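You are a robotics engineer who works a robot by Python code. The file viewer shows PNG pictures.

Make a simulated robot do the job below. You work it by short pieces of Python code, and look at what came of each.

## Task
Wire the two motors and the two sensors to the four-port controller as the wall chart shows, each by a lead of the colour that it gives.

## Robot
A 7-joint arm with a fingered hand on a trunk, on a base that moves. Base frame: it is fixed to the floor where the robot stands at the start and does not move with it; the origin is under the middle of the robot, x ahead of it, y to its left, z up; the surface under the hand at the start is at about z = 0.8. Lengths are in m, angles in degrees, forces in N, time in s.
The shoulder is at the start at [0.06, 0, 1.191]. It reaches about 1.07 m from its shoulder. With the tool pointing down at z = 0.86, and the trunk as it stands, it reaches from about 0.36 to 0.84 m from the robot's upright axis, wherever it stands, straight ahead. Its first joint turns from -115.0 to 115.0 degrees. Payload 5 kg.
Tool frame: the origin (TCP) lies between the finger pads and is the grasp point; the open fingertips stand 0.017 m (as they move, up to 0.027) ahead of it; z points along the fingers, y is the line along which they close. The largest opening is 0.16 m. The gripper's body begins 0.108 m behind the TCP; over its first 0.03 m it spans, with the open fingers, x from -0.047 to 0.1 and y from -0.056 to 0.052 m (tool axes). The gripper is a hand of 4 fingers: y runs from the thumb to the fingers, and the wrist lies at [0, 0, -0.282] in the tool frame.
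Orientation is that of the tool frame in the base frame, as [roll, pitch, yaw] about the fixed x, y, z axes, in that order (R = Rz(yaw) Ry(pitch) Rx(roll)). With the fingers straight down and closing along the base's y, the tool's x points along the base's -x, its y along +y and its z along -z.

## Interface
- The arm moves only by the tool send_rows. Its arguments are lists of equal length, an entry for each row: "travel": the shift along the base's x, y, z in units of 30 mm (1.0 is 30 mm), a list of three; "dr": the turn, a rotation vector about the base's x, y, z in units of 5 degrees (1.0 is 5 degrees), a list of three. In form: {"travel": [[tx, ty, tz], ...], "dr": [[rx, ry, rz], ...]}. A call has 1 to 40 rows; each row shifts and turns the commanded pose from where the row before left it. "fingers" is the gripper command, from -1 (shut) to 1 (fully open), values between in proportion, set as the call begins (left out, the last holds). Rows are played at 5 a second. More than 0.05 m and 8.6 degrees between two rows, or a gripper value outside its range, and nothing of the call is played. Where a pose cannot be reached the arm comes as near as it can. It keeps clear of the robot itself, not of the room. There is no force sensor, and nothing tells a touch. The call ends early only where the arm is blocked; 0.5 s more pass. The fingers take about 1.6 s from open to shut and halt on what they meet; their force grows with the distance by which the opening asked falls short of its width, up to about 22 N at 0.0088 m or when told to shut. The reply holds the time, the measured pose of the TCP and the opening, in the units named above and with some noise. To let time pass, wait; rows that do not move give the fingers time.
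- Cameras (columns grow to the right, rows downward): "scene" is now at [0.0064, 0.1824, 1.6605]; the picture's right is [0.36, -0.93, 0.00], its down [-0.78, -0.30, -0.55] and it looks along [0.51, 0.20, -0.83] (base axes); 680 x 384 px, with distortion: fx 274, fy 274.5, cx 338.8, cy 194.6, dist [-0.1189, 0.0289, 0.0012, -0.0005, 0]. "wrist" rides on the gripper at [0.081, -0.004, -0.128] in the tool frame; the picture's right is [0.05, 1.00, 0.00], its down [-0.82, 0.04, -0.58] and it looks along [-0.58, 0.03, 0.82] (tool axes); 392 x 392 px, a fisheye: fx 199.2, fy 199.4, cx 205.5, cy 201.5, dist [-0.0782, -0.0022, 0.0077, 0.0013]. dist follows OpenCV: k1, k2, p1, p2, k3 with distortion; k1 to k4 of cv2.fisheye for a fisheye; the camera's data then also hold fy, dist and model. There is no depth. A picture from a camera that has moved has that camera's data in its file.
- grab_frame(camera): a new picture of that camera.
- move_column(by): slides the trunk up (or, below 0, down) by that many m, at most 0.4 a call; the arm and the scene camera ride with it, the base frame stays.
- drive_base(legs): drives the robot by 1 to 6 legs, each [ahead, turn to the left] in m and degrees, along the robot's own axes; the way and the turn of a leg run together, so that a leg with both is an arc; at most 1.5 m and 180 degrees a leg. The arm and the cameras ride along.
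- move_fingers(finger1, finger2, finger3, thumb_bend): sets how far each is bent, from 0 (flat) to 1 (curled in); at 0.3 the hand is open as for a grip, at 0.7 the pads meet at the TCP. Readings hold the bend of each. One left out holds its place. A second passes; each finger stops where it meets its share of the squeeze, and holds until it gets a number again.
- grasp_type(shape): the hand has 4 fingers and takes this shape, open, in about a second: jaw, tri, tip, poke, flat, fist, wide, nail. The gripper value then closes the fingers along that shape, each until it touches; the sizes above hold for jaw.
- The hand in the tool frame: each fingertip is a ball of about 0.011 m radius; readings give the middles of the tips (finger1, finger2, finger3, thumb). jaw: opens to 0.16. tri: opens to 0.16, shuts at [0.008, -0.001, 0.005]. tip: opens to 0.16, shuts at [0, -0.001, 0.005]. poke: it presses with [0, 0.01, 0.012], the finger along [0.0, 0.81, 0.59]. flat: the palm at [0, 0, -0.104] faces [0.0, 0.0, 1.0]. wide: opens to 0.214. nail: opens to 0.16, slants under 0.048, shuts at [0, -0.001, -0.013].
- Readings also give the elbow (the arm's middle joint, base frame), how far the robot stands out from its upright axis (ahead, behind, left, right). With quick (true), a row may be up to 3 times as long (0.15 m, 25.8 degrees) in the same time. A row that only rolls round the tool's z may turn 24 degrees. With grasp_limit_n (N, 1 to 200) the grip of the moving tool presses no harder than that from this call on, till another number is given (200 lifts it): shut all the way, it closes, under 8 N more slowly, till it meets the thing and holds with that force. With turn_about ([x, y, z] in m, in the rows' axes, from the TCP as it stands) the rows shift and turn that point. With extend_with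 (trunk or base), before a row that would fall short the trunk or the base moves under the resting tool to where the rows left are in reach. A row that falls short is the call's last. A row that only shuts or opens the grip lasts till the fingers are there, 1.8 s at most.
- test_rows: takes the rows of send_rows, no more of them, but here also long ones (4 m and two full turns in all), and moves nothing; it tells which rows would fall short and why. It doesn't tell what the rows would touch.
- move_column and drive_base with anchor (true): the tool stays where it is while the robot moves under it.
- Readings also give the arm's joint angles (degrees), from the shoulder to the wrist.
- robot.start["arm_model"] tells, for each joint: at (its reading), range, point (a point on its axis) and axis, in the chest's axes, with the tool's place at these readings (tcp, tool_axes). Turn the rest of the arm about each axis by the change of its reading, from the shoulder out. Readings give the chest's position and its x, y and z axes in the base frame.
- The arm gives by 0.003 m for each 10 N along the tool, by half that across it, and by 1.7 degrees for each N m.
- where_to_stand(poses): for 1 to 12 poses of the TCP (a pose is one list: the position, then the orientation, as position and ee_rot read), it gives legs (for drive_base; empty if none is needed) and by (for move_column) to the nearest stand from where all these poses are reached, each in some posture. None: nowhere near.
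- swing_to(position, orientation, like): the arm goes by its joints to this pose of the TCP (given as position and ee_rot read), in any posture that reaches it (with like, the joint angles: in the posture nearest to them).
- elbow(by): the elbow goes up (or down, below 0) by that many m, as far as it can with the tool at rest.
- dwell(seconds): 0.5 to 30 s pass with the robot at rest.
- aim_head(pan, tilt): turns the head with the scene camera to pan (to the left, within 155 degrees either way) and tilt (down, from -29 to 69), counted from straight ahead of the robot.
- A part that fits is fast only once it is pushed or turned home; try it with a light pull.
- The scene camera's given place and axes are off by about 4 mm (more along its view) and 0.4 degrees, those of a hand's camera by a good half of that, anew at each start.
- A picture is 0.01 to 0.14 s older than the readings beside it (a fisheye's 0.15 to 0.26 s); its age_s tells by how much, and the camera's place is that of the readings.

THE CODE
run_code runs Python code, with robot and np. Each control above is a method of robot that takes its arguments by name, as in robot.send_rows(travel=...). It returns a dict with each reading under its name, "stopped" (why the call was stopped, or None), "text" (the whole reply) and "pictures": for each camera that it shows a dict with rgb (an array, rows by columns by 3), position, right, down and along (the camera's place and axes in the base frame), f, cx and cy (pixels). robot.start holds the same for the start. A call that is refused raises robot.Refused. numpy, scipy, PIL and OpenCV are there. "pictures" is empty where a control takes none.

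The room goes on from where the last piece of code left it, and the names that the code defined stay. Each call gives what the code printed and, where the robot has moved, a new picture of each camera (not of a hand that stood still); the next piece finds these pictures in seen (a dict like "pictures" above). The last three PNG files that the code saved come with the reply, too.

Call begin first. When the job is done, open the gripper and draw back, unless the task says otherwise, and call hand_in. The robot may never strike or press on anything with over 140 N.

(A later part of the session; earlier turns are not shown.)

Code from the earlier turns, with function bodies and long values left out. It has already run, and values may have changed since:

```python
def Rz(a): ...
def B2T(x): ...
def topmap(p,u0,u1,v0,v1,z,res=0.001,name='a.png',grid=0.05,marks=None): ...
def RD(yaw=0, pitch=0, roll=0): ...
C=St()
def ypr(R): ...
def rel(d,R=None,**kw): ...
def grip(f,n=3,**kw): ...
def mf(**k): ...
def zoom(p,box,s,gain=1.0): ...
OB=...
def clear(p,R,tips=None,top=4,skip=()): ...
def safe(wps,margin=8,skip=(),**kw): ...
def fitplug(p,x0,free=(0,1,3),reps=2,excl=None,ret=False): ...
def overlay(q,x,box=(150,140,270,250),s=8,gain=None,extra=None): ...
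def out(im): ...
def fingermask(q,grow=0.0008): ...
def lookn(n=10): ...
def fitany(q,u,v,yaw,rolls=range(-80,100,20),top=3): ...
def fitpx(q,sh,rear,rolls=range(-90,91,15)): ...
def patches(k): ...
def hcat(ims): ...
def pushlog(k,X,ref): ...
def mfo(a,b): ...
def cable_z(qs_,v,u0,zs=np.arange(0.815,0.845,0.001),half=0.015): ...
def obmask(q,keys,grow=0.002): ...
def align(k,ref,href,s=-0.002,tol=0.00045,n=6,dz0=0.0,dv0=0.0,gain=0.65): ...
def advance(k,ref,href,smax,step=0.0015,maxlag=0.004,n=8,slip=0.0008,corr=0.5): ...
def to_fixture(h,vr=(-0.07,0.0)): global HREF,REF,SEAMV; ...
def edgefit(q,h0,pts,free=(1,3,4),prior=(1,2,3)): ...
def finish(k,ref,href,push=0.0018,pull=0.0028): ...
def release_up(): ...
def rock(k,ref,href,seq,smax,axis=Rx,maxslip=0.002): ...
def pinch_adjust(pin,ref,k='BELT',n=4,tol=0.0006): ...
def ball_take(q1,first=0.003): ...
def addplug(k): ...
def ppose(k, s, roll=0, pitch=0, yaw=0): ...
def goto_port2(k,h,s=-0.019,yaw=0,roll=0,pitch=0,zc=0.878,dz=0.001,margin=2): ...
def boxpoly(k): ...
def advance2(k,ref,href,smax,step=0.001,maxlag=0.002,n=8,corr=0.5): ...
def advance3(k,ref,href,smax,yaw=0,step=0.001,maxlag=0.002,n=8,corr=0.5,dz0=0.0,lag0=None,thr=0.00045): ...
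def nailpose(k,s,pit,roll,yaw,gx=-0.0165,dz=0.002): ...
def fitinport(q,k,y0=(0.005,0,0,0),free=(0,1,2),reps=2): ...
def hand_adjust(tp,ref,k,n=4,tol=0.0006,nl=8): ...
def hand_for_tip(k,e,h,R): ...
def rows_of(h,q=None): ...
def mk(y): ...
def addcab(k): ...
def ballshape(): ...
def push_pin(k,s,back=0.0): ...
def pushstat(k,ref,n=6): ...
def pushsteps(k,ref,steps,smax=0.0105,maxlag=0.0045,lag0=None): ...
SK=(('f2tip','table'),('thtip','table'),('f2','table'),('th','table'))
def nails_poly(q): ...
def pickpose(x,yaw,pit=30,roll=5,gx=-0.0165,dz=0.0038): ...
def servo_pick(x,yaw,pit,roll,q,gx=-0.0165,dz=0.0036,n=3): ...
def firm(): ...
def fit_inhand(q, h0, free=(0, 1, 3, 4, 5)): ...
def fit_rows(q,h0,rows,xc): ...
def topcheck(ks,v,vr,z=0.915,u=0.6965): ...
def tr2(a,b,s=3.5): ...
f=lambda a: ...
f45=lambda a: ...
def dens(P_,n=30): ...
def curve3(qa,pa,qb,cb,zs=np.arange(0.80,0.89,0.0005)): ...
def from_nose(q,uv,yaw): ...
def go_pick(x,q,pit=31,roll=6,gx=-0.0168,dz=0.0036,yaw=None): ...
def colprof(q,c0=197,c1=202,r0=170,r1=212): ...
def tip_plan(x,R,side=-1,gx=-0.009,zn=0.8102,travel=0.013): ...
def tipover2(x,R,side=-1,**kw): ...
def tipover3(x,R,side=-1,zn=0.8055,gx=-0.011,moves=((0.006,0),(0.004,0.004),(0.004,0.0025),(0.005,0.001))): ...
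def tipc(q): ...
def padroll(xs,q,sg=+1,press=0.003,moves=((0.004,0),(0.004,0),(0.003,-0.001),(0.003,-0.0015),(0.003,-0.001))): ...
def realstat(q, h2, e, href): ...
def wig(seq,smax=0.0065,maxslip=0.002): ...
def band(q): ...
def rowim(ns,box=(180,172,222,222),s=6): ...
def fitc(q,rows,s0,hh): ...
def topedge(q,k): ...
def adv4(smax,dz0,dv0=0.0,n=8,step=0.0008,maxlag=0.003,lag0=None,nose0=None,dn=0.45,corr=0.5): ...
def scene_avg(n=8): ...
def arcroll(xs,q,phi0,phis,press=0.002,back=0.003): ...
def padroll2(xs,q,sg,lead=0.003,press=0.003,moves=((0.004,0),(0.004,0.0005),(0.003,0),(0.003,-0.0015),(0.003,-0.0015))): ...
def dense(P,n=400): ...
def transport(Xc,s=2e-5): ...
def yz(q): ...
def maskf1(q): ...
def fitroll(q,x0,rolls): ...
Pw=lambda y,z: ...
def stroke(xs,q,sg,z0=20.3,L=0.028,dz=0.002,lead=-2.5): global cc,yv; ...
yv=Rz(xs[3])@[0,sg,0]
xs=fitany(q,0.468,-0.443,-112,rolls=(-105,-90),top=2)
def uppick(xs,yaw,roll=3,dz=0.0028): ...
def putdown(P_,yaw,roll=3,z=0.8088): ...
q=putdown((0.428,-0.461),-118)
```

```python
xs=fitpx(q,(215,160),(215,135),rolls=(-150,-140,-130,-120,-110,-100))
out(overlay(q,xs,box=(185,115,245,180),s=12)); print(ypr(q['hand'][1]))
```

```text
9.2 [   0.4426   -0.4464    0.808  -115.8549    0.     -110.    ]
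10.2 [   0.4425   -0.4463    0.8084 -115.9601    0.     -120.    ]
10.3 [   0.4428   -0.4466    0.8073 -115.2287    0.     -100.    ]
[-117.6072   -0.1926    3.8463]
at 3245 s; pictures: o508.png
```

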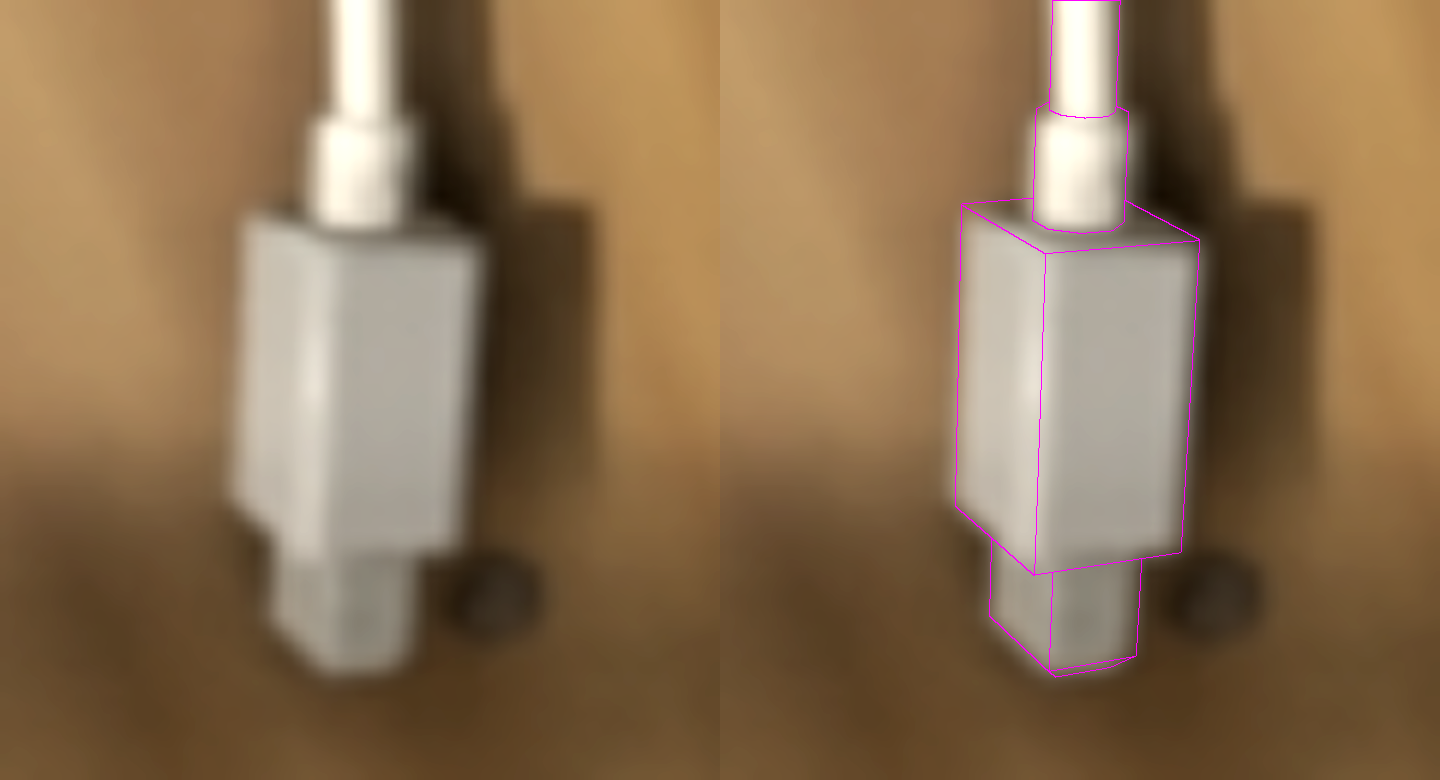

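```python
grip(-0.75,3)
uppick(xs,-116,roll=1,dz=0.003)
q=putdown((0.421,-0.395),-112)
```

```text
f -0.75 w 0.0196 bend [0.02, 0.7, 0.03, 0.55] tips [[0.0301, 0.1246, -0.0151], [-0.0003, 0.021, -0.0111], [-0.0304, 0.1233, -0.0134], [0.0002, -0.0226, -0.0134]] 
clear [(35.9, 'f1', 'table'), (47.6, 'f3', 'table')]
t 3247.5 uvz [ 0.4444 -0.4367  0.8318] ypr [-116.1   -0.2    1.7] cmd [ 0.4487 -0.4408  0.8286] w 0.0198 J [13.5, 47.6, -3.7, 99.9, -2.7, 36.1, -34.6] stop None
[   0.442    -0.4464    0.808  -115.8549    0.     -110.    ] 7.929341448316671
[-0.1  0.8  0.1]
f -1 w 0.0034 bend [0.22, 0.74, 0.22, 0.59] tips [[0.0299, 0.1011, 0.0018], [0.0002, 0.0107, -0.0113], [-0.0299, 0.0997, 0.0017], [-0.0009, -0.0173, -0.0139]] 
f -1 w 0.0028 bend [0.26, 0.74, 0.27, 0.59] tips [[0.0298, 0.0959, 0.0041], [0.0002, 0.0107, -0.0113], [-0.03, 0.0946, 0.0039], [-0.0003, -0.0161, -0.013]] 
{'finger1': 0.0, 'finger3': 0.0} w 0.1194 bend [0.11, 0.74, 0.13, 0.59] tips [[0.0294, 0.114, -0.0068], [0.0002, 0.0107, -0.0113], [-0.0296, 0.1135, -0.0057], [-0.0003, -0.0161, -0.013]] 
clear [(16.1, 'f1', 'table'), (16.3, 'f3', 'table')]
t 3260.7 uvz [ 0.4183 -0.3902  0.8133] ypr [-111.8   -0.2    3.4] cmd [ 0.421 -0.395  0.812] w 0.1212 J [14.6, 44.9, -0.8, 110.8, -0.5, 24.8, -34.9] stop None
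[ 0.4189 -0.3912  0.8091]
f -0.85 w 0.0116 bend [0.02, 0.72, 0.02, 0.58] tips [[0.0297, 0.1247, -0.0149], [-0.0004, 0.016, -0.0107], [-0.0294, 0.1234, -0.0153], [0.0, -0.0192, -0.0142]] 
f -0.7 w 0.0218 bend [0.02, 0.69, 0.02, 0.54] tips [[0.0302, 0.1245, -0.0153], [-0.0003, 0.022, -0.0113], [-0.0294, 0.1234, -0.0153], [0.0002, -0.0247, -0.0141]]
at 3269 s; pictures: scene, wrist, o509.png, o510.png, o511.png
```

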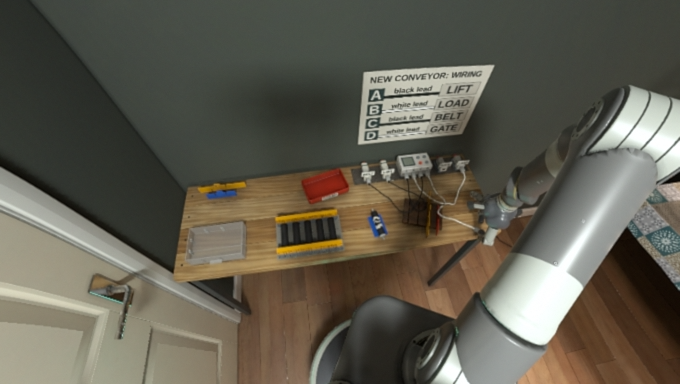

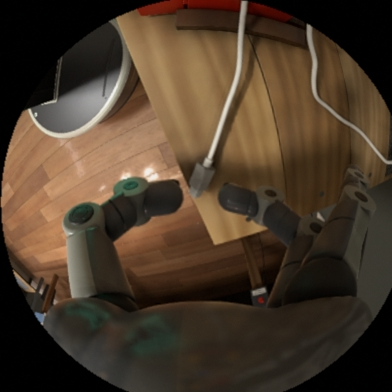

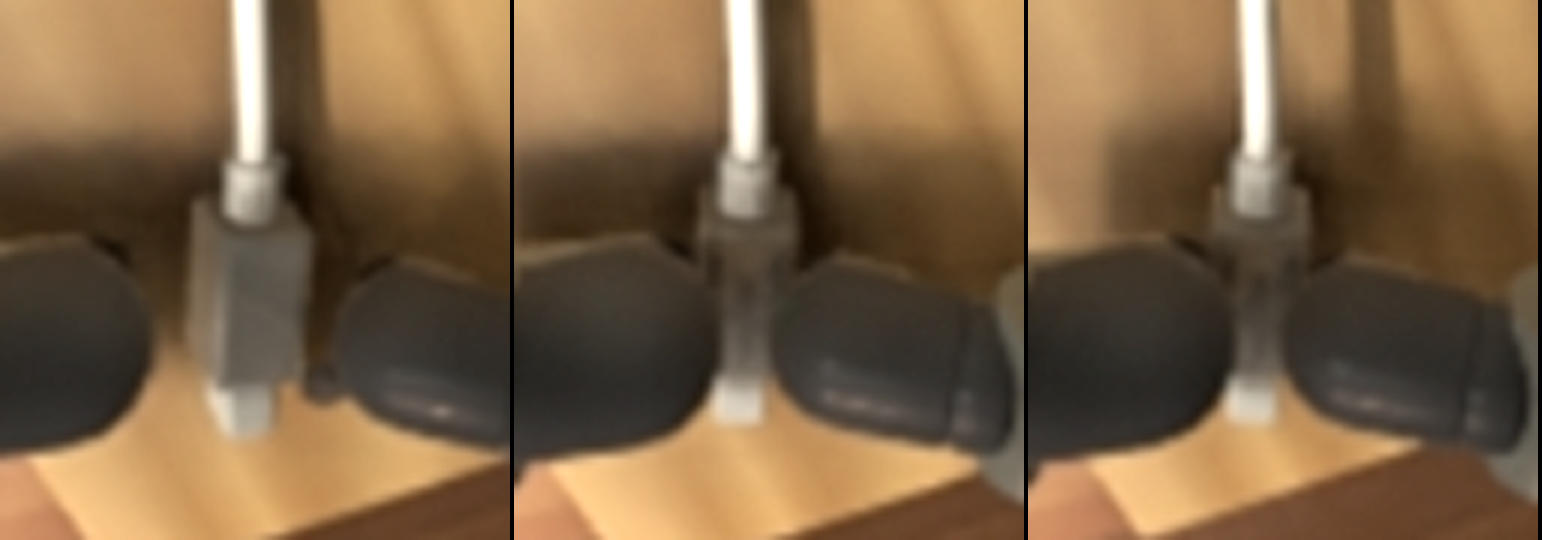

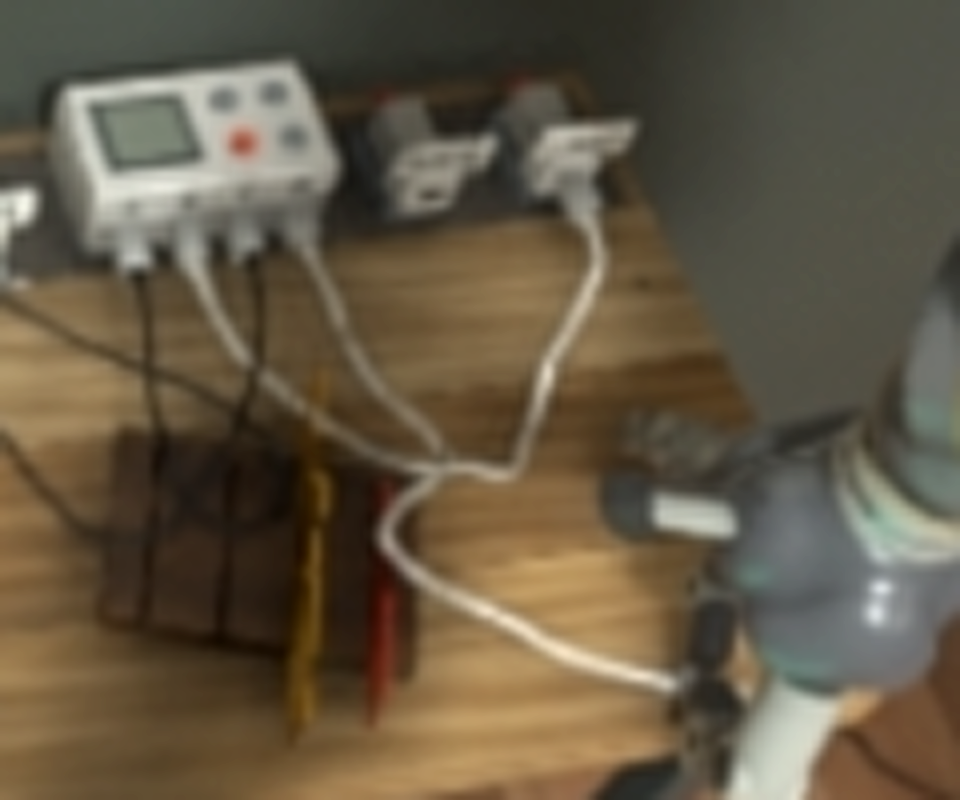

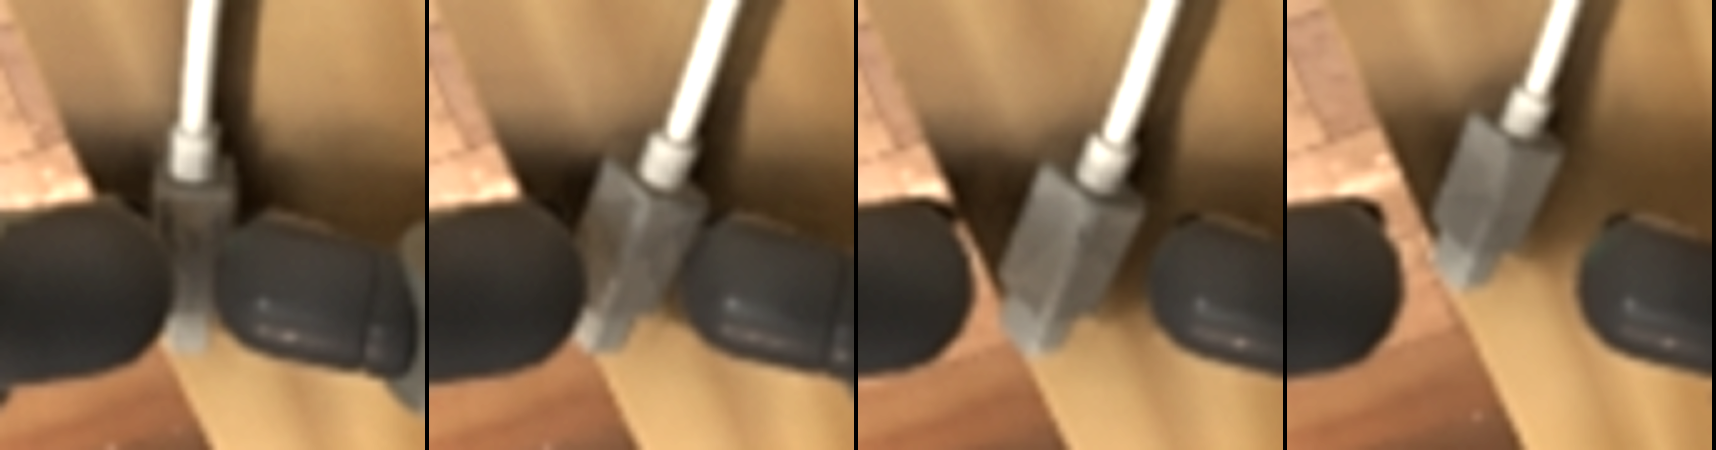

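```python
xs=fitpx(q,(197,188),(204,167),rolls=(-160,-150,-140,-130,-120,-110))
out(overlay(q,xs,box=(170,140,230,205),s=12))
out(topmap(q,0.385,0.46,-0.43,-0.355,0.8002,0.0001,None,grid=0.01))
print(OB['table'])
```

```text
8.1 [   0.4125   -0.3991    0.8085 -129.7457    0.     -130.    ]
8.3 [   0.4125   -0.3991    0.8084 -129.8347    0.     -120.    ]
8.6 [   0.4124   -0.3991    0.8084 -129.9749    0.     -140.    ]
(array([0.586 , 0.0825, 0.785 ]), array([0.186 , 0.5675, 0.015 ]), 0.0)
at 3269 s; pictures: o512.png, o513.png
```

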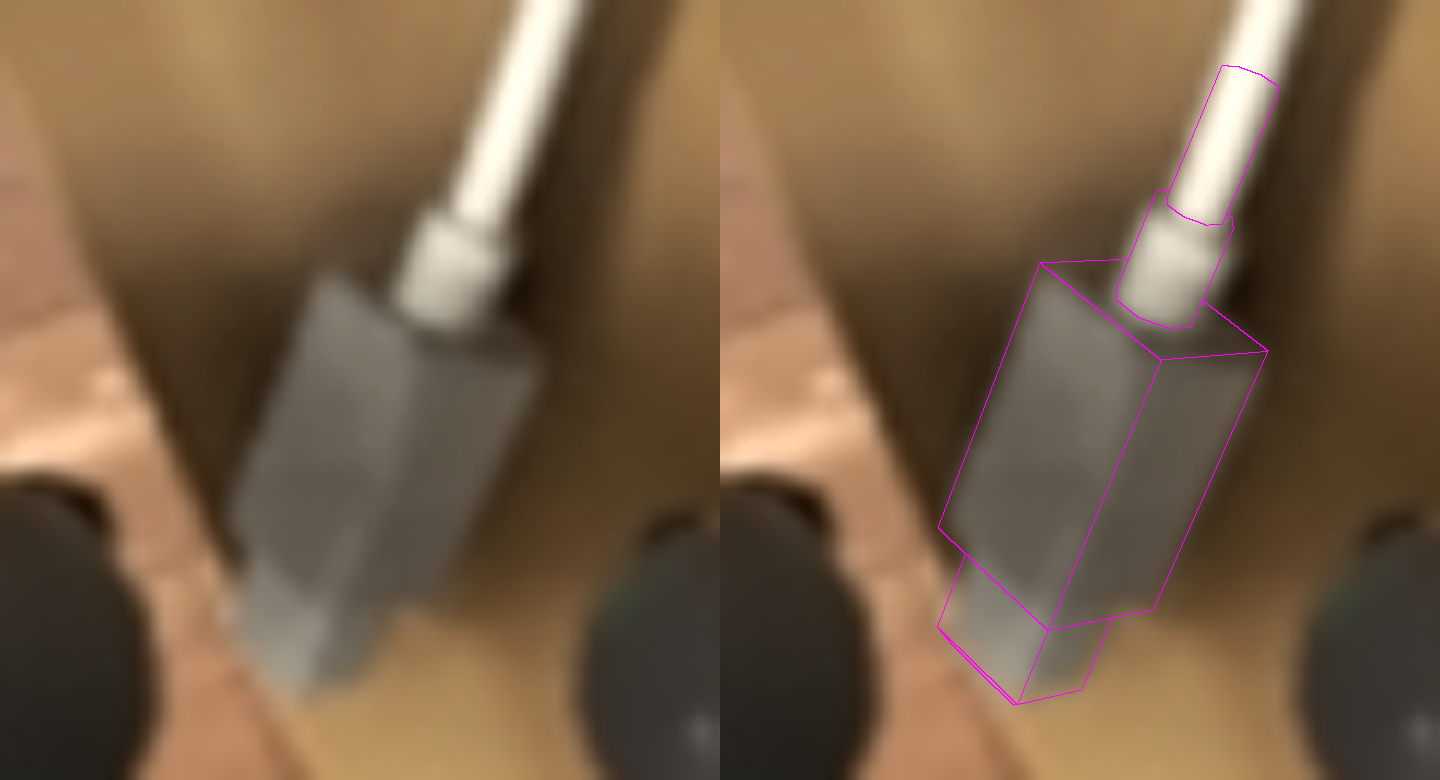

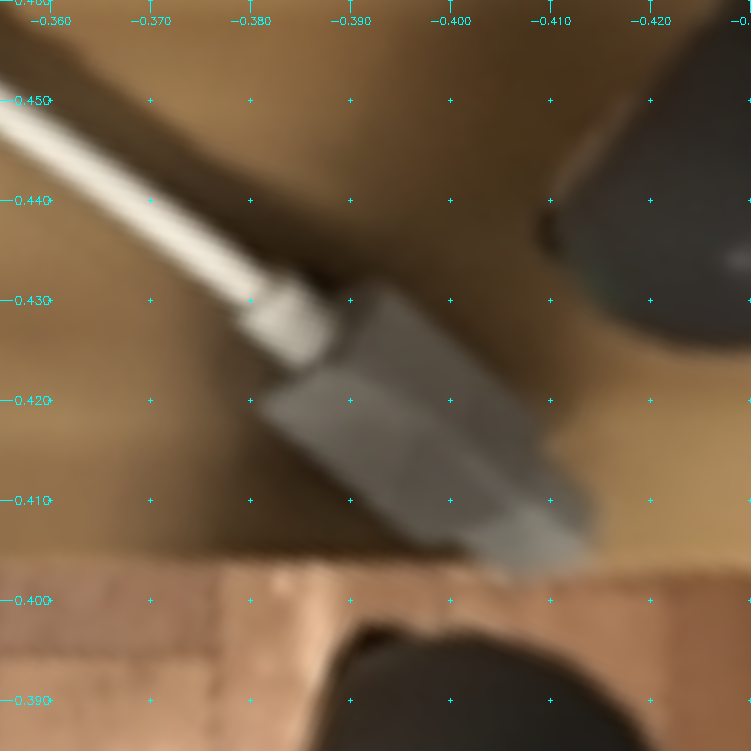

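```python
xs=fitany(q,0.4125,-0.3991,-129.8,rolls=(-132,-128,-124,-120),top=2)
OB['table']=(np.array([0.5878,0.0825,0.785]),np.array([0.1843,0.5675,0.015]),0.0)
NAIL=np.array([0,-0.0012,0.0022])
T_o=np.array([[0.030,0.1245,-0.0153],[0,0.0175,-0.0112],[-0.030,0.124,-0.0153],[0,-0.020,-0.014]])
def rollpose(x,yaw,pit,roll,gx=-0.015,up=0.0):
    R=RD(yaw,pit,roll); c=x[:3]+Rz(x[3])@[gx,0,0]-R[:,2]*up
    return c-R@NAIL,R
for yaw in (-130,-120,-112):
  for pit in (0,12,25):
    for roll in (24,30,36):
        p,R=rollpose(xs,yaw,pit,roll); print(yaw,pit,roll,clear(p,R,tips=T_o,top=3))
```

```text
8.1 [   0.4125   -0.3991    0.8085 -129.7875    0.     -128.    ]
8.1 [   0.4125   -0.3991    0.8084 -129.6192    0.     -124.    ]
-130 0 24 [(3.6, 'th', 'table'), (3.6, 'thtip', 'table'), (12.4, 'f2tip', 'table')]
-130 0 30 [(0.7, 'th', 'table'), (1.1, 'thtip', 'table'), (13.5, 'f2tip', 'table')]
-130 0 36 [(-2.1, 'th', 'table'), (-1.4, 'thtip', 'table'), (14.6, 'f2tip', 'table')]
-130 12 24 [(2.4, 'th', 'table'), (3.3, 'thtip', 'table'), (12.4, 'f2tip', 'table')]
-130 12 30 [(-0.7, 'th', 'table'), (0.8, 'thtip', 'table'), (13.5, 'f2tip', 'table')]
-130 12 36 [(-3.8, 'th', 'table'), (-1.7, 'thtip', 'table'), (14.6, 'f2tip', 'table')]
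-130 25 24 [(0.8, 'th', 'table'), (2.3, 'thtip', 'table'), (10.5, 'cam', 'rtab')]
-130 25 30 [(-2.4, 'th', 'table'), (-0.2, 'thtip', 'table'), (5.7, 'cam', 'rtab')]
-130 25 36 [(-5.7, 'th', 'table'), (-2.7, 'thtip', 'table'), (0.2, 'cam', 'rtab')]
-120 0 24 [(3.7, 'thtip', 'table'), (5.0, 'th', 'table'), (12.4, 'f2tip', 'table')]
-120 0 30 [(1.4, 'thtip', 'table'), (2.5, 'th', 'table'), (13.5, 'f2tip', 'table')]
-120 0 36 [(-1.1, 'thtip', 'table'), (0.1, 'th', 'table'), (14.6, 'f2tip', 'table')]
-120 12 24 [(3.3, 'thtip', 'table'), (3.6, 'th', 'table'), (12.4, 'f2tip', 'table')]
-120 12 30 [(0.8, 'thtip', 'table'), (0.9, 'th', 'table'), (13.5, 'f2tip', 'table')]
-120 12 36 [(-1.7, 'th', 'table'), (-1.7, 'thtip', 'table'), (14.6, 'f2tip', 'table')]
-120 25 24 [(1.6, 'th', 'table'), (2.3, 'thtip', 'table'), (11.1, 'cam', 'rtab')]
-120 25 30 [(-1.4, 'th', 'table'), (-0.2, 'thtip', 'table'), (8.7, 'cam', 'rtab')]
-120 25 36 [(-4.3, 'th', 'table'), (-2.7, 'thtip', 'table'), (7.8, 'cam', 'rtab')]
-112 0 24 [(3.7, 'thtip', 'table'), (6.1, 'th', 'table'), (12.4, 'f2tip', 'table')]
-112 0 30 [(1.7, 'thtip', 'table'), (3.8, 'th', 'table'), (13.5, 'f2tip', 'table')]
-112 0 36 [(-0.6, 'thtip', 'table'), (1.7, 'th', 'table'), (14.6, 'f2tip', 'table')]
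-112 12 24 [(3.5, 'thtip', 'table'), (4.8, 'th', 'table'), (12.4, 'f2tip', 'table')]
-112 12 30 [(1.1, 'thtip', 'table'), (2.4, 'th', 'table'), (13.5, 'f2tip', 'table')]
-112 12 36 [(-1.3, 'thtip', 'table'), (0.1, 'th', 'table'), (14.6, 'f2tip', 'table')]
-112 25 24 [(2.3, 'thtip', 'table'), (2.7, 'th', 'table'), (12.4, 'f2tip', 'table')]
-112 25 30 [(-0.2, 'thtip', 'table'), (0.1, 'th', 'table'), (13.5, 'f2tip', 'table')]
-112 25 36 [(-2.6, 'thtip', 'table'), (-2.3, 'th', 'table'), (13.2, 'cam', 'red')]
at 3269 s; pictures: none, as the robot has not moved
```

```python
xs=np.array([0.4125,-0.3991,0.8085,-129.7,0,-126.])
YW,PT,RL=-117,22,28
p,R=rollpose(xs,YW,PT,RL); up=-R[:,2]
rel([0,0,0.02],step=0.006,verbose=False); grip(-0.81,3)
safe([(p+up*0.045+[0,0,0.01],R,0.008),(p+up*0.022+[0,0,0.004],R,0.006)],margin=5,dstep=4)
q=lookn(8); x2,rms,fv=fitplug(q,xs,free=(0,1,3),excl=fingermask(q)); print(x2,rms)
x3,rms,fv=fitplug(q,xs,free=(0,1,3,5),excl=fingermask(q)); print(x3,rms)
out(overlay(q,xs,box=(165,135,245,225),s=10)); print(ypr(q['hand'][1]),np.round((q['hand'][0]-B2T(C.p))*1e3,1))
```

```text
f -0.81 w 0.0144 bend [0.04, 0.71, 0.01, 0.57] tips [[0.0302, 0.1205, -0.011], [-0.0003, 0.0188, -0.0102], [-0.0307, 0.1244, -0.0149], [-0.0003, -0.0201, -0.0141]] 
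clear [(23.0, 'th', 'table'), (23.4, 'thtip', 'table')]
t 3274.5 uvz [ 0.4152 -0.371   0.833 ] ypr [-116.8   22.3   28.6] cmd [ 0.4178 -0.3752  0.8329] w 0.0144 J [-19.1, 44.9, -21.6, 133.9, 29.4, -28.9, -5.4] stop None
[   0.4119   -0.3996    0.8085 -130.0374    0.     -126.    ] 11.089544216466685
[   0.4119   -0.3995    0.8085 -130.0992    0.     -126.9201] 11.141963324848541
[-116.7258   22.3702   28.6373] [-2.4  3.6  0.4]
at 3275 s; pictures: scene, wrist, o514.png
```

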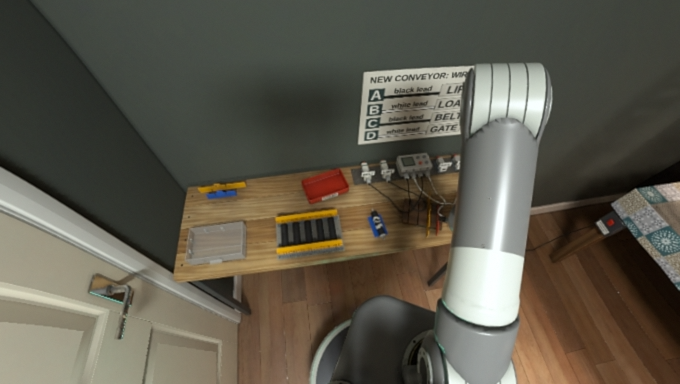

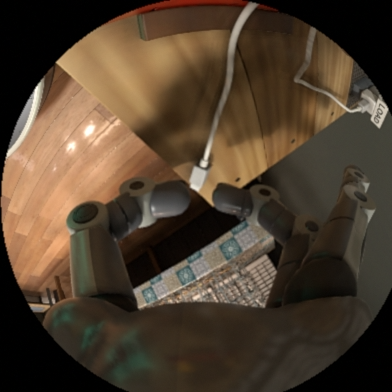

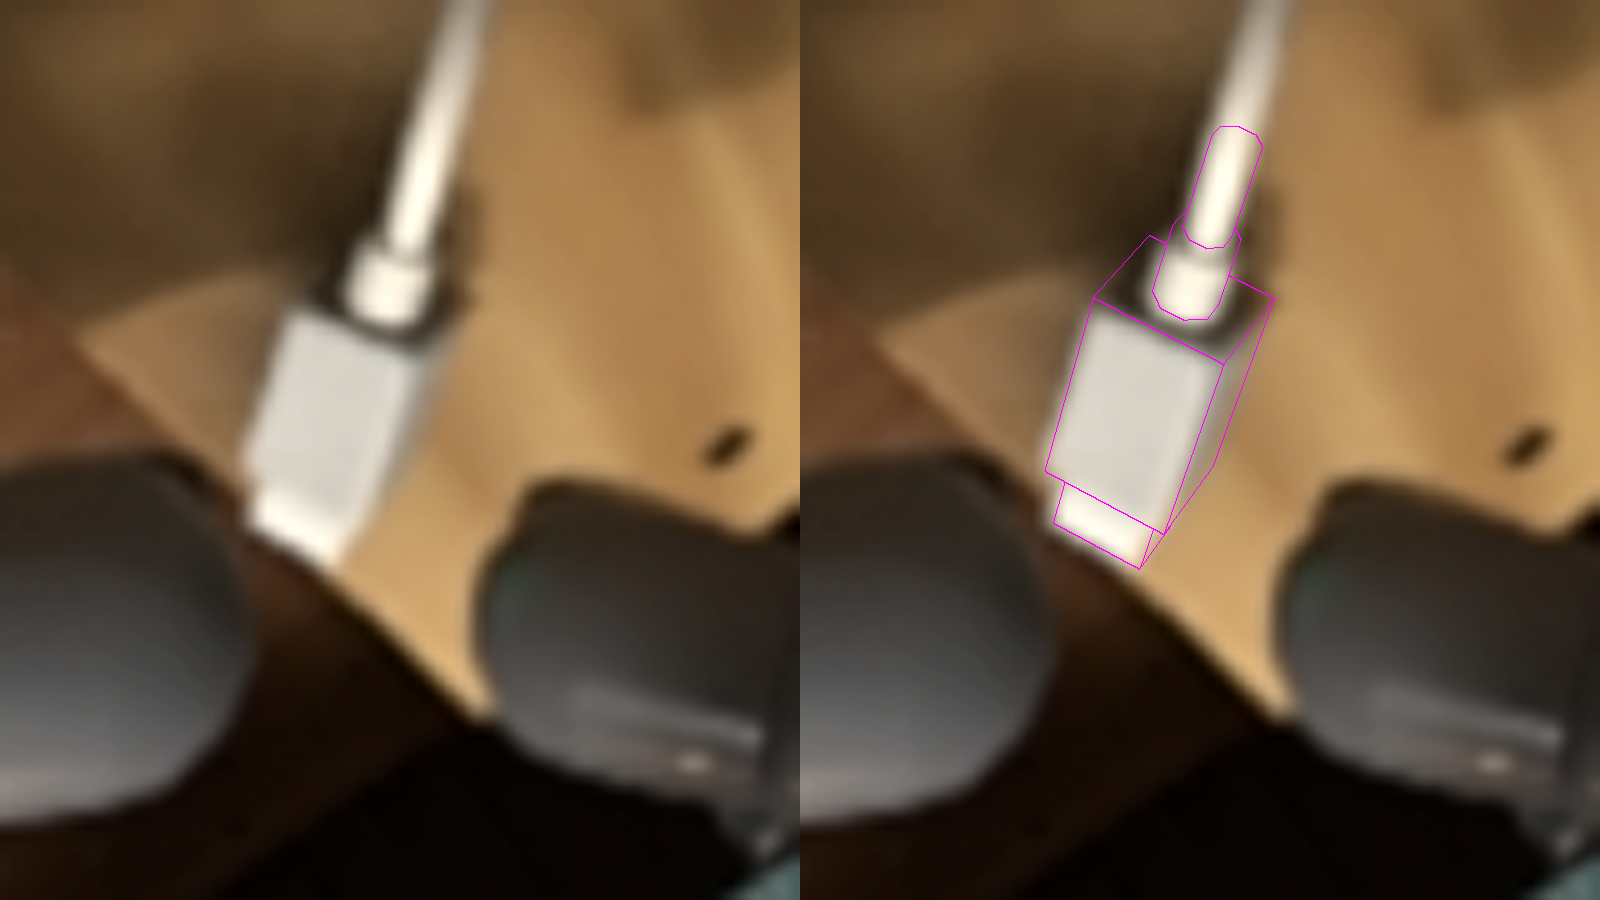

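```python
x=x2.copy(); x[5]=-127
p,R=rollpose(x,YW,PT,RL,gx=-0.0155,up=0.0003)
rel(p+up*0.009+[0,0,0.002]-q['hand'][0],step=0.003,verbose=False); ims=[]
for i in range(4):
    q=lookn(6); x,rms,fv=fitplug(q,x,free=(0,1),excl=fingermask(q),reps=1); p,R=rollpose(x,YW,PT,RL,gx=-0.0155,up=0.0003); e=p-q['hand'][0]
    print('x',np.round(x[:2],4),round(rms,1),'e',np.round(e*1e3,1),'hand',np.round(R.T@e*1e3,1),C.last['fingertips'][1::2]); ims.append(overlay(q,x,box=(170,155,235,220),s=7))
    if i==3 or np.abs(e).max()<0.0006: break
    e[np.abs(e)<0.0003]=0; rel(e*0.85,step=0.002,verbose=False)
out(np.vstack(ims))
```

```text
x [ 0.4123 -0.4014] 15.4 e [  2.7  -6.9 -10.5] hand [-0.1  0.  12.9] [[-0.0003, 0.0188, -0.0102], [-0.0003, -0.0201, -0.0141]]
x [ 0.4125 -0.3998] 26.2 e [-1.4  0.8 -2.1] hand [ 0.5 -2.4  1. ] [[-0.0003, 0.0188, -0.0102], [-0.0003, -0.0201, -0.0141]]
x [ 0.4124 -0.4008] 18.5 e [ 0.9 -0.6 -0.2] hand [0.1 0.8 0.6] [[-0.0003, 0.0188, -0.0102], [-0.0003, -0.0201, -0.0141]]
x [ 0.4124 -0.4008] 17.4 e [ 0.8 -0.6 -0.5] hand [0.2 0.6 0.9] [[-0.0003, 0.0188, -0.0102], [-0.0003, -0.0201, -0.0141]]
at 3281 s; pictures: scene, wrist, o515.png
```

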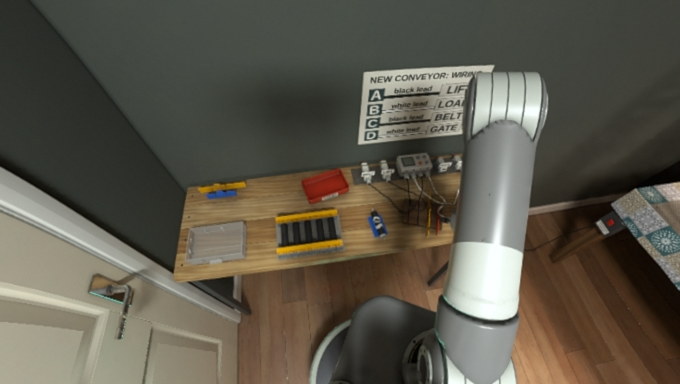

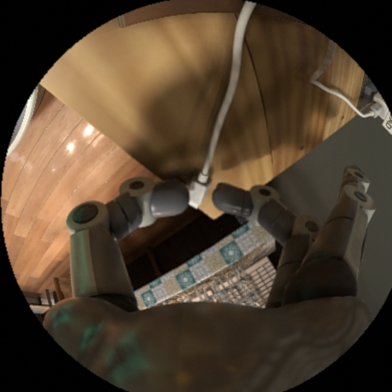

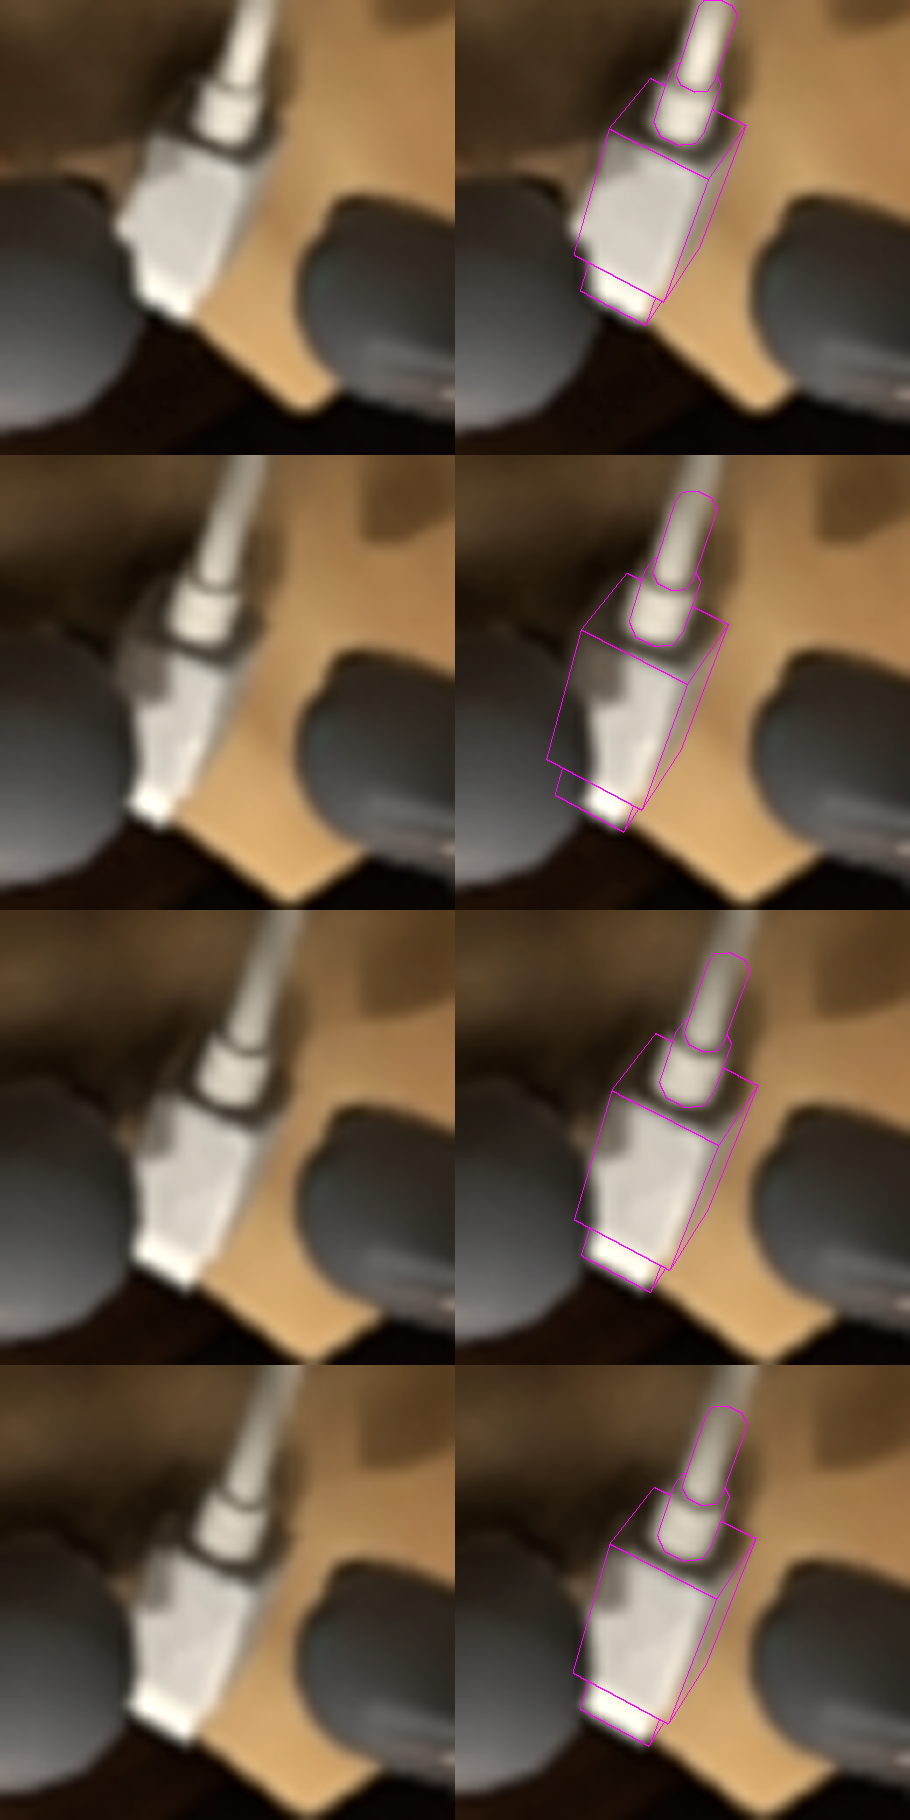

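```python
rel(e*1.0,step=0.002,verbose=False); q=lookn(6); print(np.round(R.T@(p-q['hand'][0])*1e3,1)); a1=zoom(q,(165,150,240,225),8,1.3)
grip(-1,6,grasp_limit_n=5); q2=lookn(6); a2=zoom(q2,(165,150,240,225),8,1.3)
rel(up*0.004+[0,0,0.004],step=0.002,verbose=False); q3=lookn(6); a3=zoom(q3,(165,150,240,225),8,1.3); print(C.last['fingertips'])
out(hcat([a1,a2,a3]))
```

```text
[-0.1  0.2  0.9]
f -1 w 0.0031 bend [0.15, 0.75, 0.15, 0.87] tips [[0.0297, 0.1106, -0.0045], [-0.0004, 0.0088, -0.0132], [-0.0306, 0.1099, -0.0039], [-0.0008, -0.0141, -0.0148]] 
[[0.0301, 0.1023, 0.0013], [0.0001, 0.0069, -0.0127], [-0.0298, 0.1013, 0.0012], [0.0004, -0.0123, -0.0141]]
at 3286 s; pictures: scene, wrist, o516.png
```

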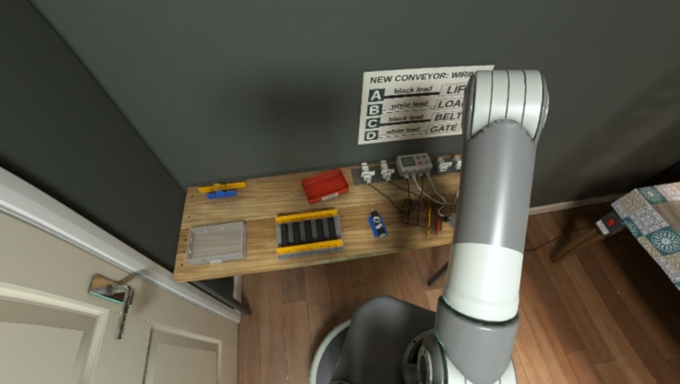

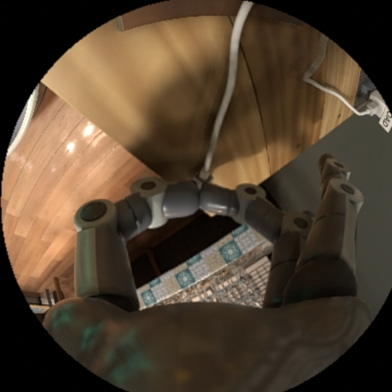

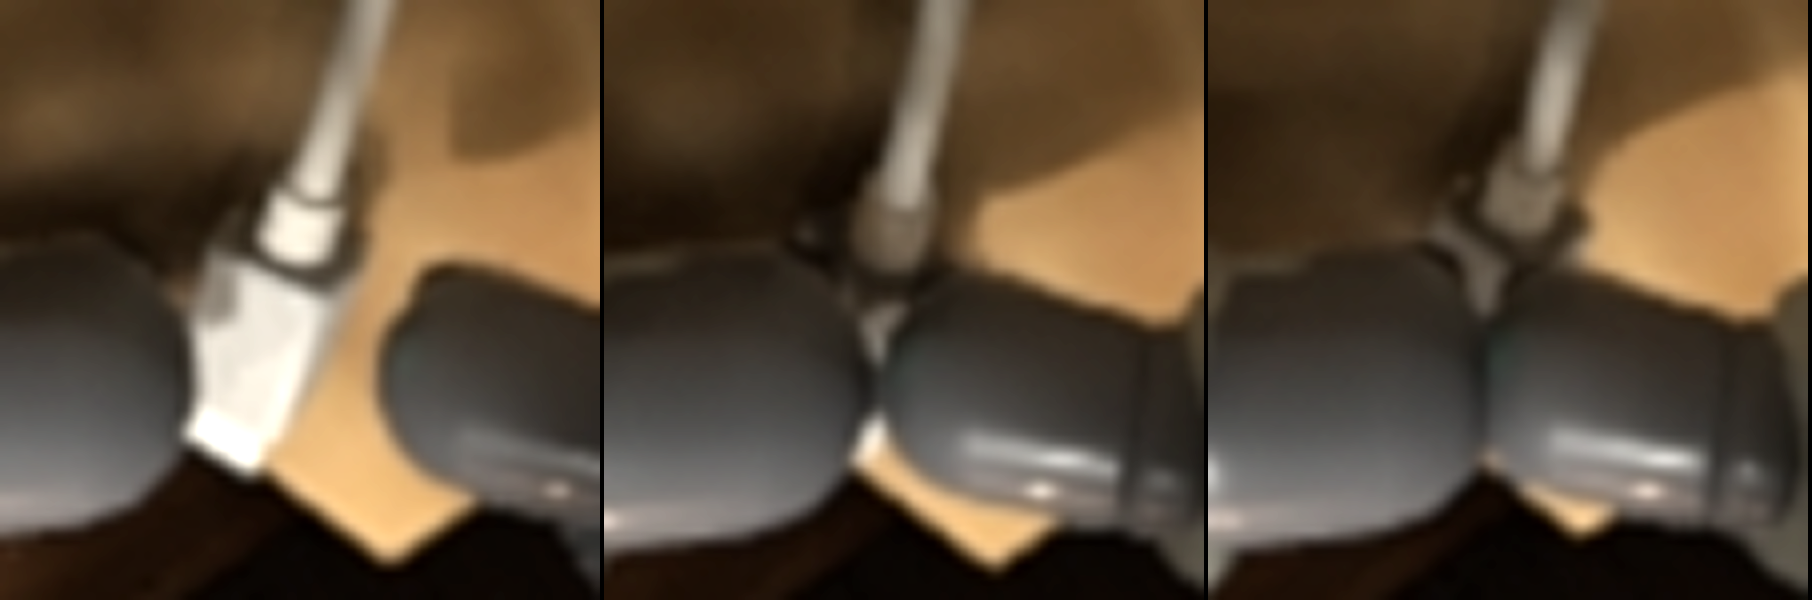

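```python
rel(up*0.012+[0,0,0.004],step=0.003,verbose=False); grip(-0.81,6); q=lookn(8)
x3,rms,fv=fitplug(q,x,free=(0,1,3,5),excl=fingermask(q)); print(x3,rms)
out(overlay(q,x3,box=(165,135,245,225),s=10))
```

```text
f -0.81 w 0.0144 bend [0.02, 0.71, 0.02, 0.57] tips [[0.0293, 0.1251, -0.0147], [0.0, 0.0182, -0.0124], [-0.0305, 0.1241, -0.0147], [0.0006, -0.0208, -0.0137]] 
[   0.4133   -0.4066    0.8085 -123.3839    0.     -143.5712] 17.692732042250192
at 3290 s; pictures: scene, wrist, o517.png
```

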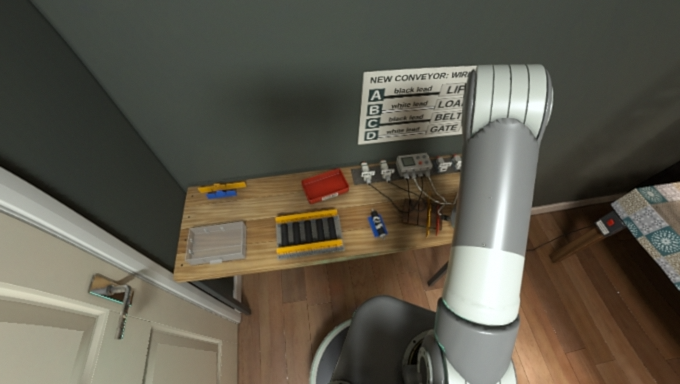

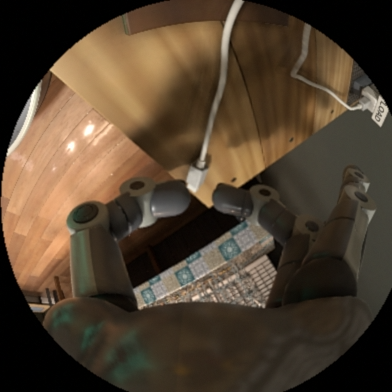

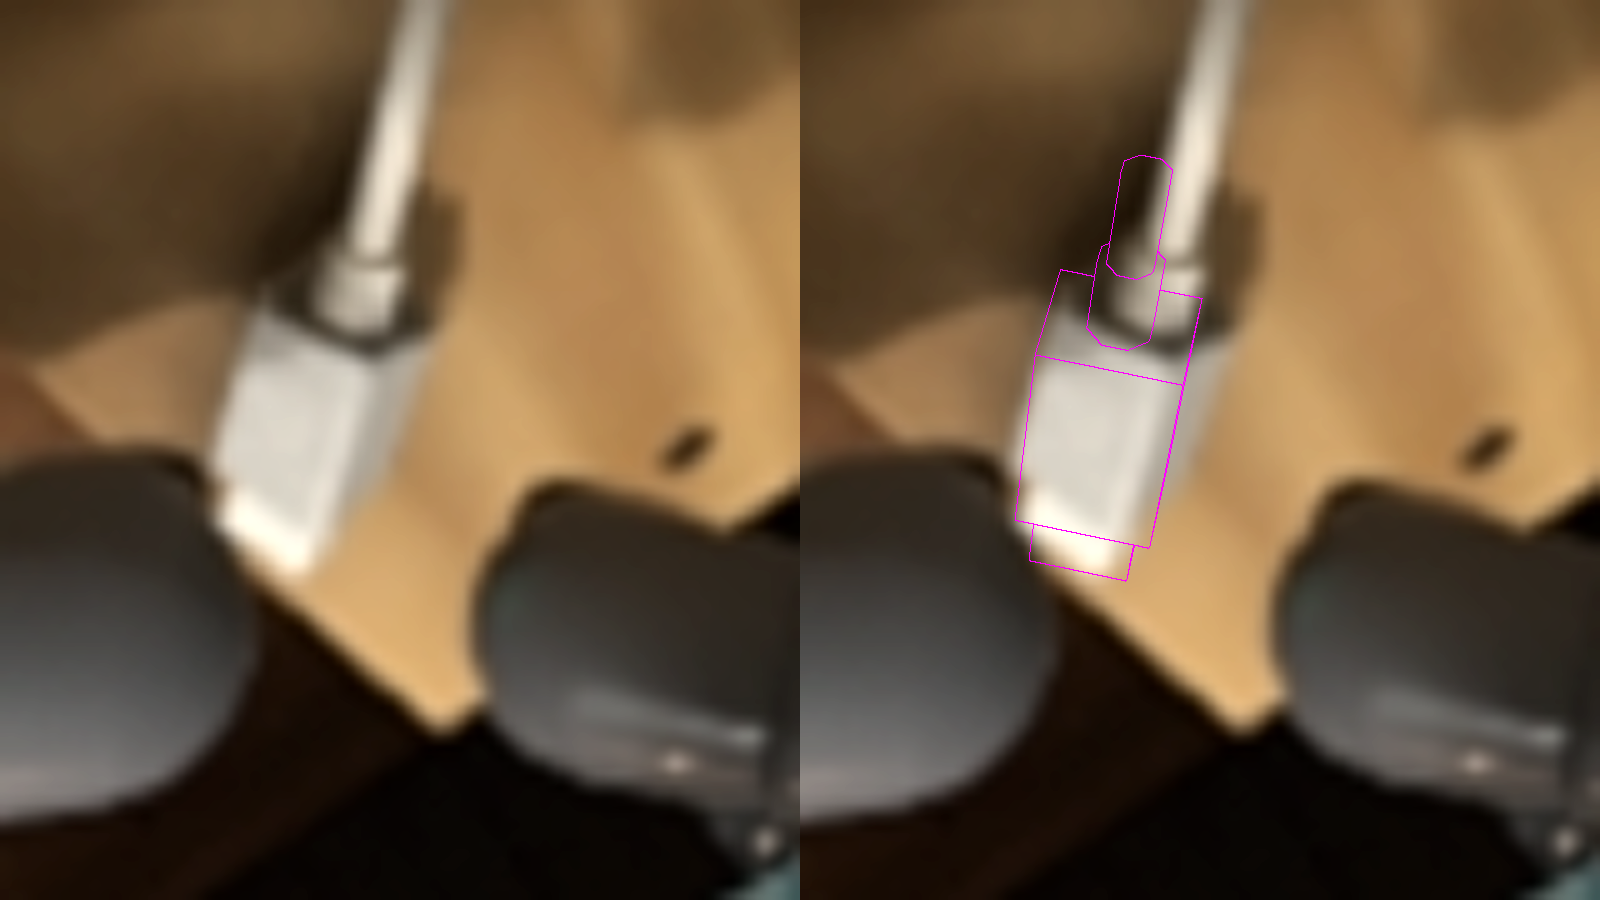

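```python
xs=fitany(q,0.4135,-0.401,-128,rolls=(-130,-124,-118,-112),top=3)
for du in (0,-0.006):
 for gx in (-0.009,-0.013):
  for yaw in (-120,-108):
   for pit in (-8,0,10):
    o=[]
    for roll in (32,40,48,56):
        p,R=rollpose(xs+[du,0,0,0,0,0],yaw,pit,roll,gx=gx,up=-0.001); o.append(clear(p,R,tips=T_o,top=1)[0][0])
    print(du,gx,yaw,pit,o)
```

```text
11.4 [   0.414    -0.407     0.8083 -129.8596    0.     -118.    ]
13.3 [   0.4141   -0.4082    0.8081 -128.7555    0.     -112.    ]
14.9 [   0.4132   -0.4081    0.8084 -128.617     0.     -124.    ]
0 -0.009 -120 -8 [0.4, -2.4, -5.1, -7.2]
0 -0.009 -120 0 [0.1, -2.9, -5.7, -8.1]
0 -0.009 -120 10 [-0.6, -3.7, -6.8, -9.5]
0 -0.009 -108 -8 [1.2, -1.4, -3.8, -5.7]
0 -0.009 -108 0 [1.0, -1.7, -4.2, -6.2]
0 -0.009 -108 10 [0.4, -2.4, -5.0, -7.2]
0 -0.013 -120 -8 [-0.5, -3.7, -6.8, -9.6]
0 -0.013 -120 0 [-0.6, -3.9, -7.1, -10.3]
0 -0.013 -120 10 [-1.0, -4.3, -7.6, -10.9]
0 -0.013 -108 -8 [-0.0, -2.9, -5.8, -8.2]
0 -0.013 -108 0 [-0.1, -3.1, -6.1, -8.7]
0 -0.013 -108 10 [-0.6, -3.7, -6.8, -9.6]
-0.006 -0.009 -120 -8 [1.3, 0.1, -0.9, -1.8]
-0.006 -0.009 -120 0 [1.3, 0.1, -0.9, -2.2]
-0.006 -0.009 -120 10 [1.3, -0.0, -2.1, -3.7]
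-0.006 -0.009 -108 -8 [1.3, 0.1, -0.9, -1.8]
-0.006 -0.009 -108 0 [1.3, 0.1, -0.9, -1.8]
-0.006 -0.009 -108 10 [1.3, 0.1, -0.9, -1.8]
-0.006 -0.013 -120 -8 [1.3, -0.1, -2.2, -3.8]
-0.006 -0.013 -120 0 [1.3, -0.7, -3.0, -4.7]
-0.006 -0.013 -120 10 [0.8, -1.9, -4.3, -6.2]
-0.006 -0.013 -108 -8 [1.3, 0.1, -0.9, -2.3]
-0.006 -0.013 -108 0 [1.3, 0.1, -1.2, -2.8]
-0.006 -0.013 -108 10 [1.3, -0.0, -2.1, -3.8]
at 3290 s; pictures: none, as the robot has not moved
```

```python
safe([(B2T(C.p)+[0,0,0.012],R,0.006),([0.422,-0.397,0.85],RD(-122,0,1),0.008)],margin=5,dstep=4)
grip(-0.75,3)
uppick(xs,-122,roll=1,dz=0.003)
q=putdown((0.421,-0.378),-115)
```

```text
clear [(13.8, 'th', 'table'), (19.5, 'thtip', 'table')]
t 3295.6 uvz [ 0.4213 -0.3947  0.8502] ypr [-122.1   -0.1    1.7] cmd [ 0.422 -0.397  0.85 ] w 0.0145 J [39.9, 46.0, 30.7, 109.7, -50.5, 39.0, 9.3] stop None
f -0.75 w 0.0189 bend [0.02, 0.7, 0.02, 0.55] tips [[0.0296, 0.1239, -0.0154], [-0.0004, 0.02, -0.0122], [-0.0304, 0.1253, -0.0152], [-0.0008, -0.0227, -0.0144]] 
clear [(36.2, 'f1', 'table'), (37.0, 'f3', 'table')]
t 3297.3 uvz [ 0.4207 -0.3991  0.8281] ypr [-122.2   -0.     1.6] cmd [ 0.4221 -0.4028  0.8286] w 0.0189 J [38.8, 48.5, 28.8, 108.6, -51.3, 37.0, 10.4] stop None
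[   0.4146   -0.4041    0.8083 -129.8596    0.     -118.    ] 7.185907342630373
[ 0.9 -1.   0.8]
f -1 w 0.0034 bend [0.22, 0.73, 0.22, 0.6] tips [[0.0298, 0.1006, 0.0003], [-0.0007, 0.0122, -0.0111], [-0.03, 0.1009, 0.0013], [0.0009, -0.0155, -0.0143]] 
f -1 w 0.0027 bend [0.26, 0.74, 0.26, 0.6] tips [[0.0304, 0.096, 0.0039], [-0.0007, 0.0122, -0.0111], [-0.0295, 0.0967, 0.0034], [-0.0001, -0.0165, -0.0132]] 
{'finger1': 0.0, 'finger3': 0.0} w 0.1189 bend [0.11, 0.74, 0.11, 0.6] tips [[0.0302, 0.1145, -0.0061], [-0.0007, 0.0122, -0.0111], [-0.0299, 0.1135, -0.0072], [-0.0001, -0.0165, -0.0132]] 
clear [(15.9, 'f3', 'table'), (16.7, 'f1', 'table')]
t 3309.4 uvz [ 0.4204 -0.3759  0.8133] ypr [-115.1   -0.     3.5] cmd [ 0.421 -0.378  0.812] w 0.1208 J [37.7, 48.7, 28.2, 112.8, -55.4, 30.9, 12.1] stop None
[ 0.4194 -0.3743  0.8086]
f -0.85 w 0.0108 bend [0.01, 0.72, 0.02, 0.58] tips [[0.0305, 0.1255, -0.0153], [-0.0003, 0.0171, -0.0116], [-0.0301, 0.1237, -0.015], [0.0002, -0.0192, -0.012]] 
f -0.7 w 0.0234 bend [0.01, 0.7, 0.02, 0.54] tips [[0.0305, 0.1255, -0.0153], [0.0007, 0.0218, -0.0124], [-0.0301, 0.1237, -0.015], [0.0004, -0.0243, -0.014]]
at 3317 s; pictures: scene, wrist, o518.png, o519.png, o520.png
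```

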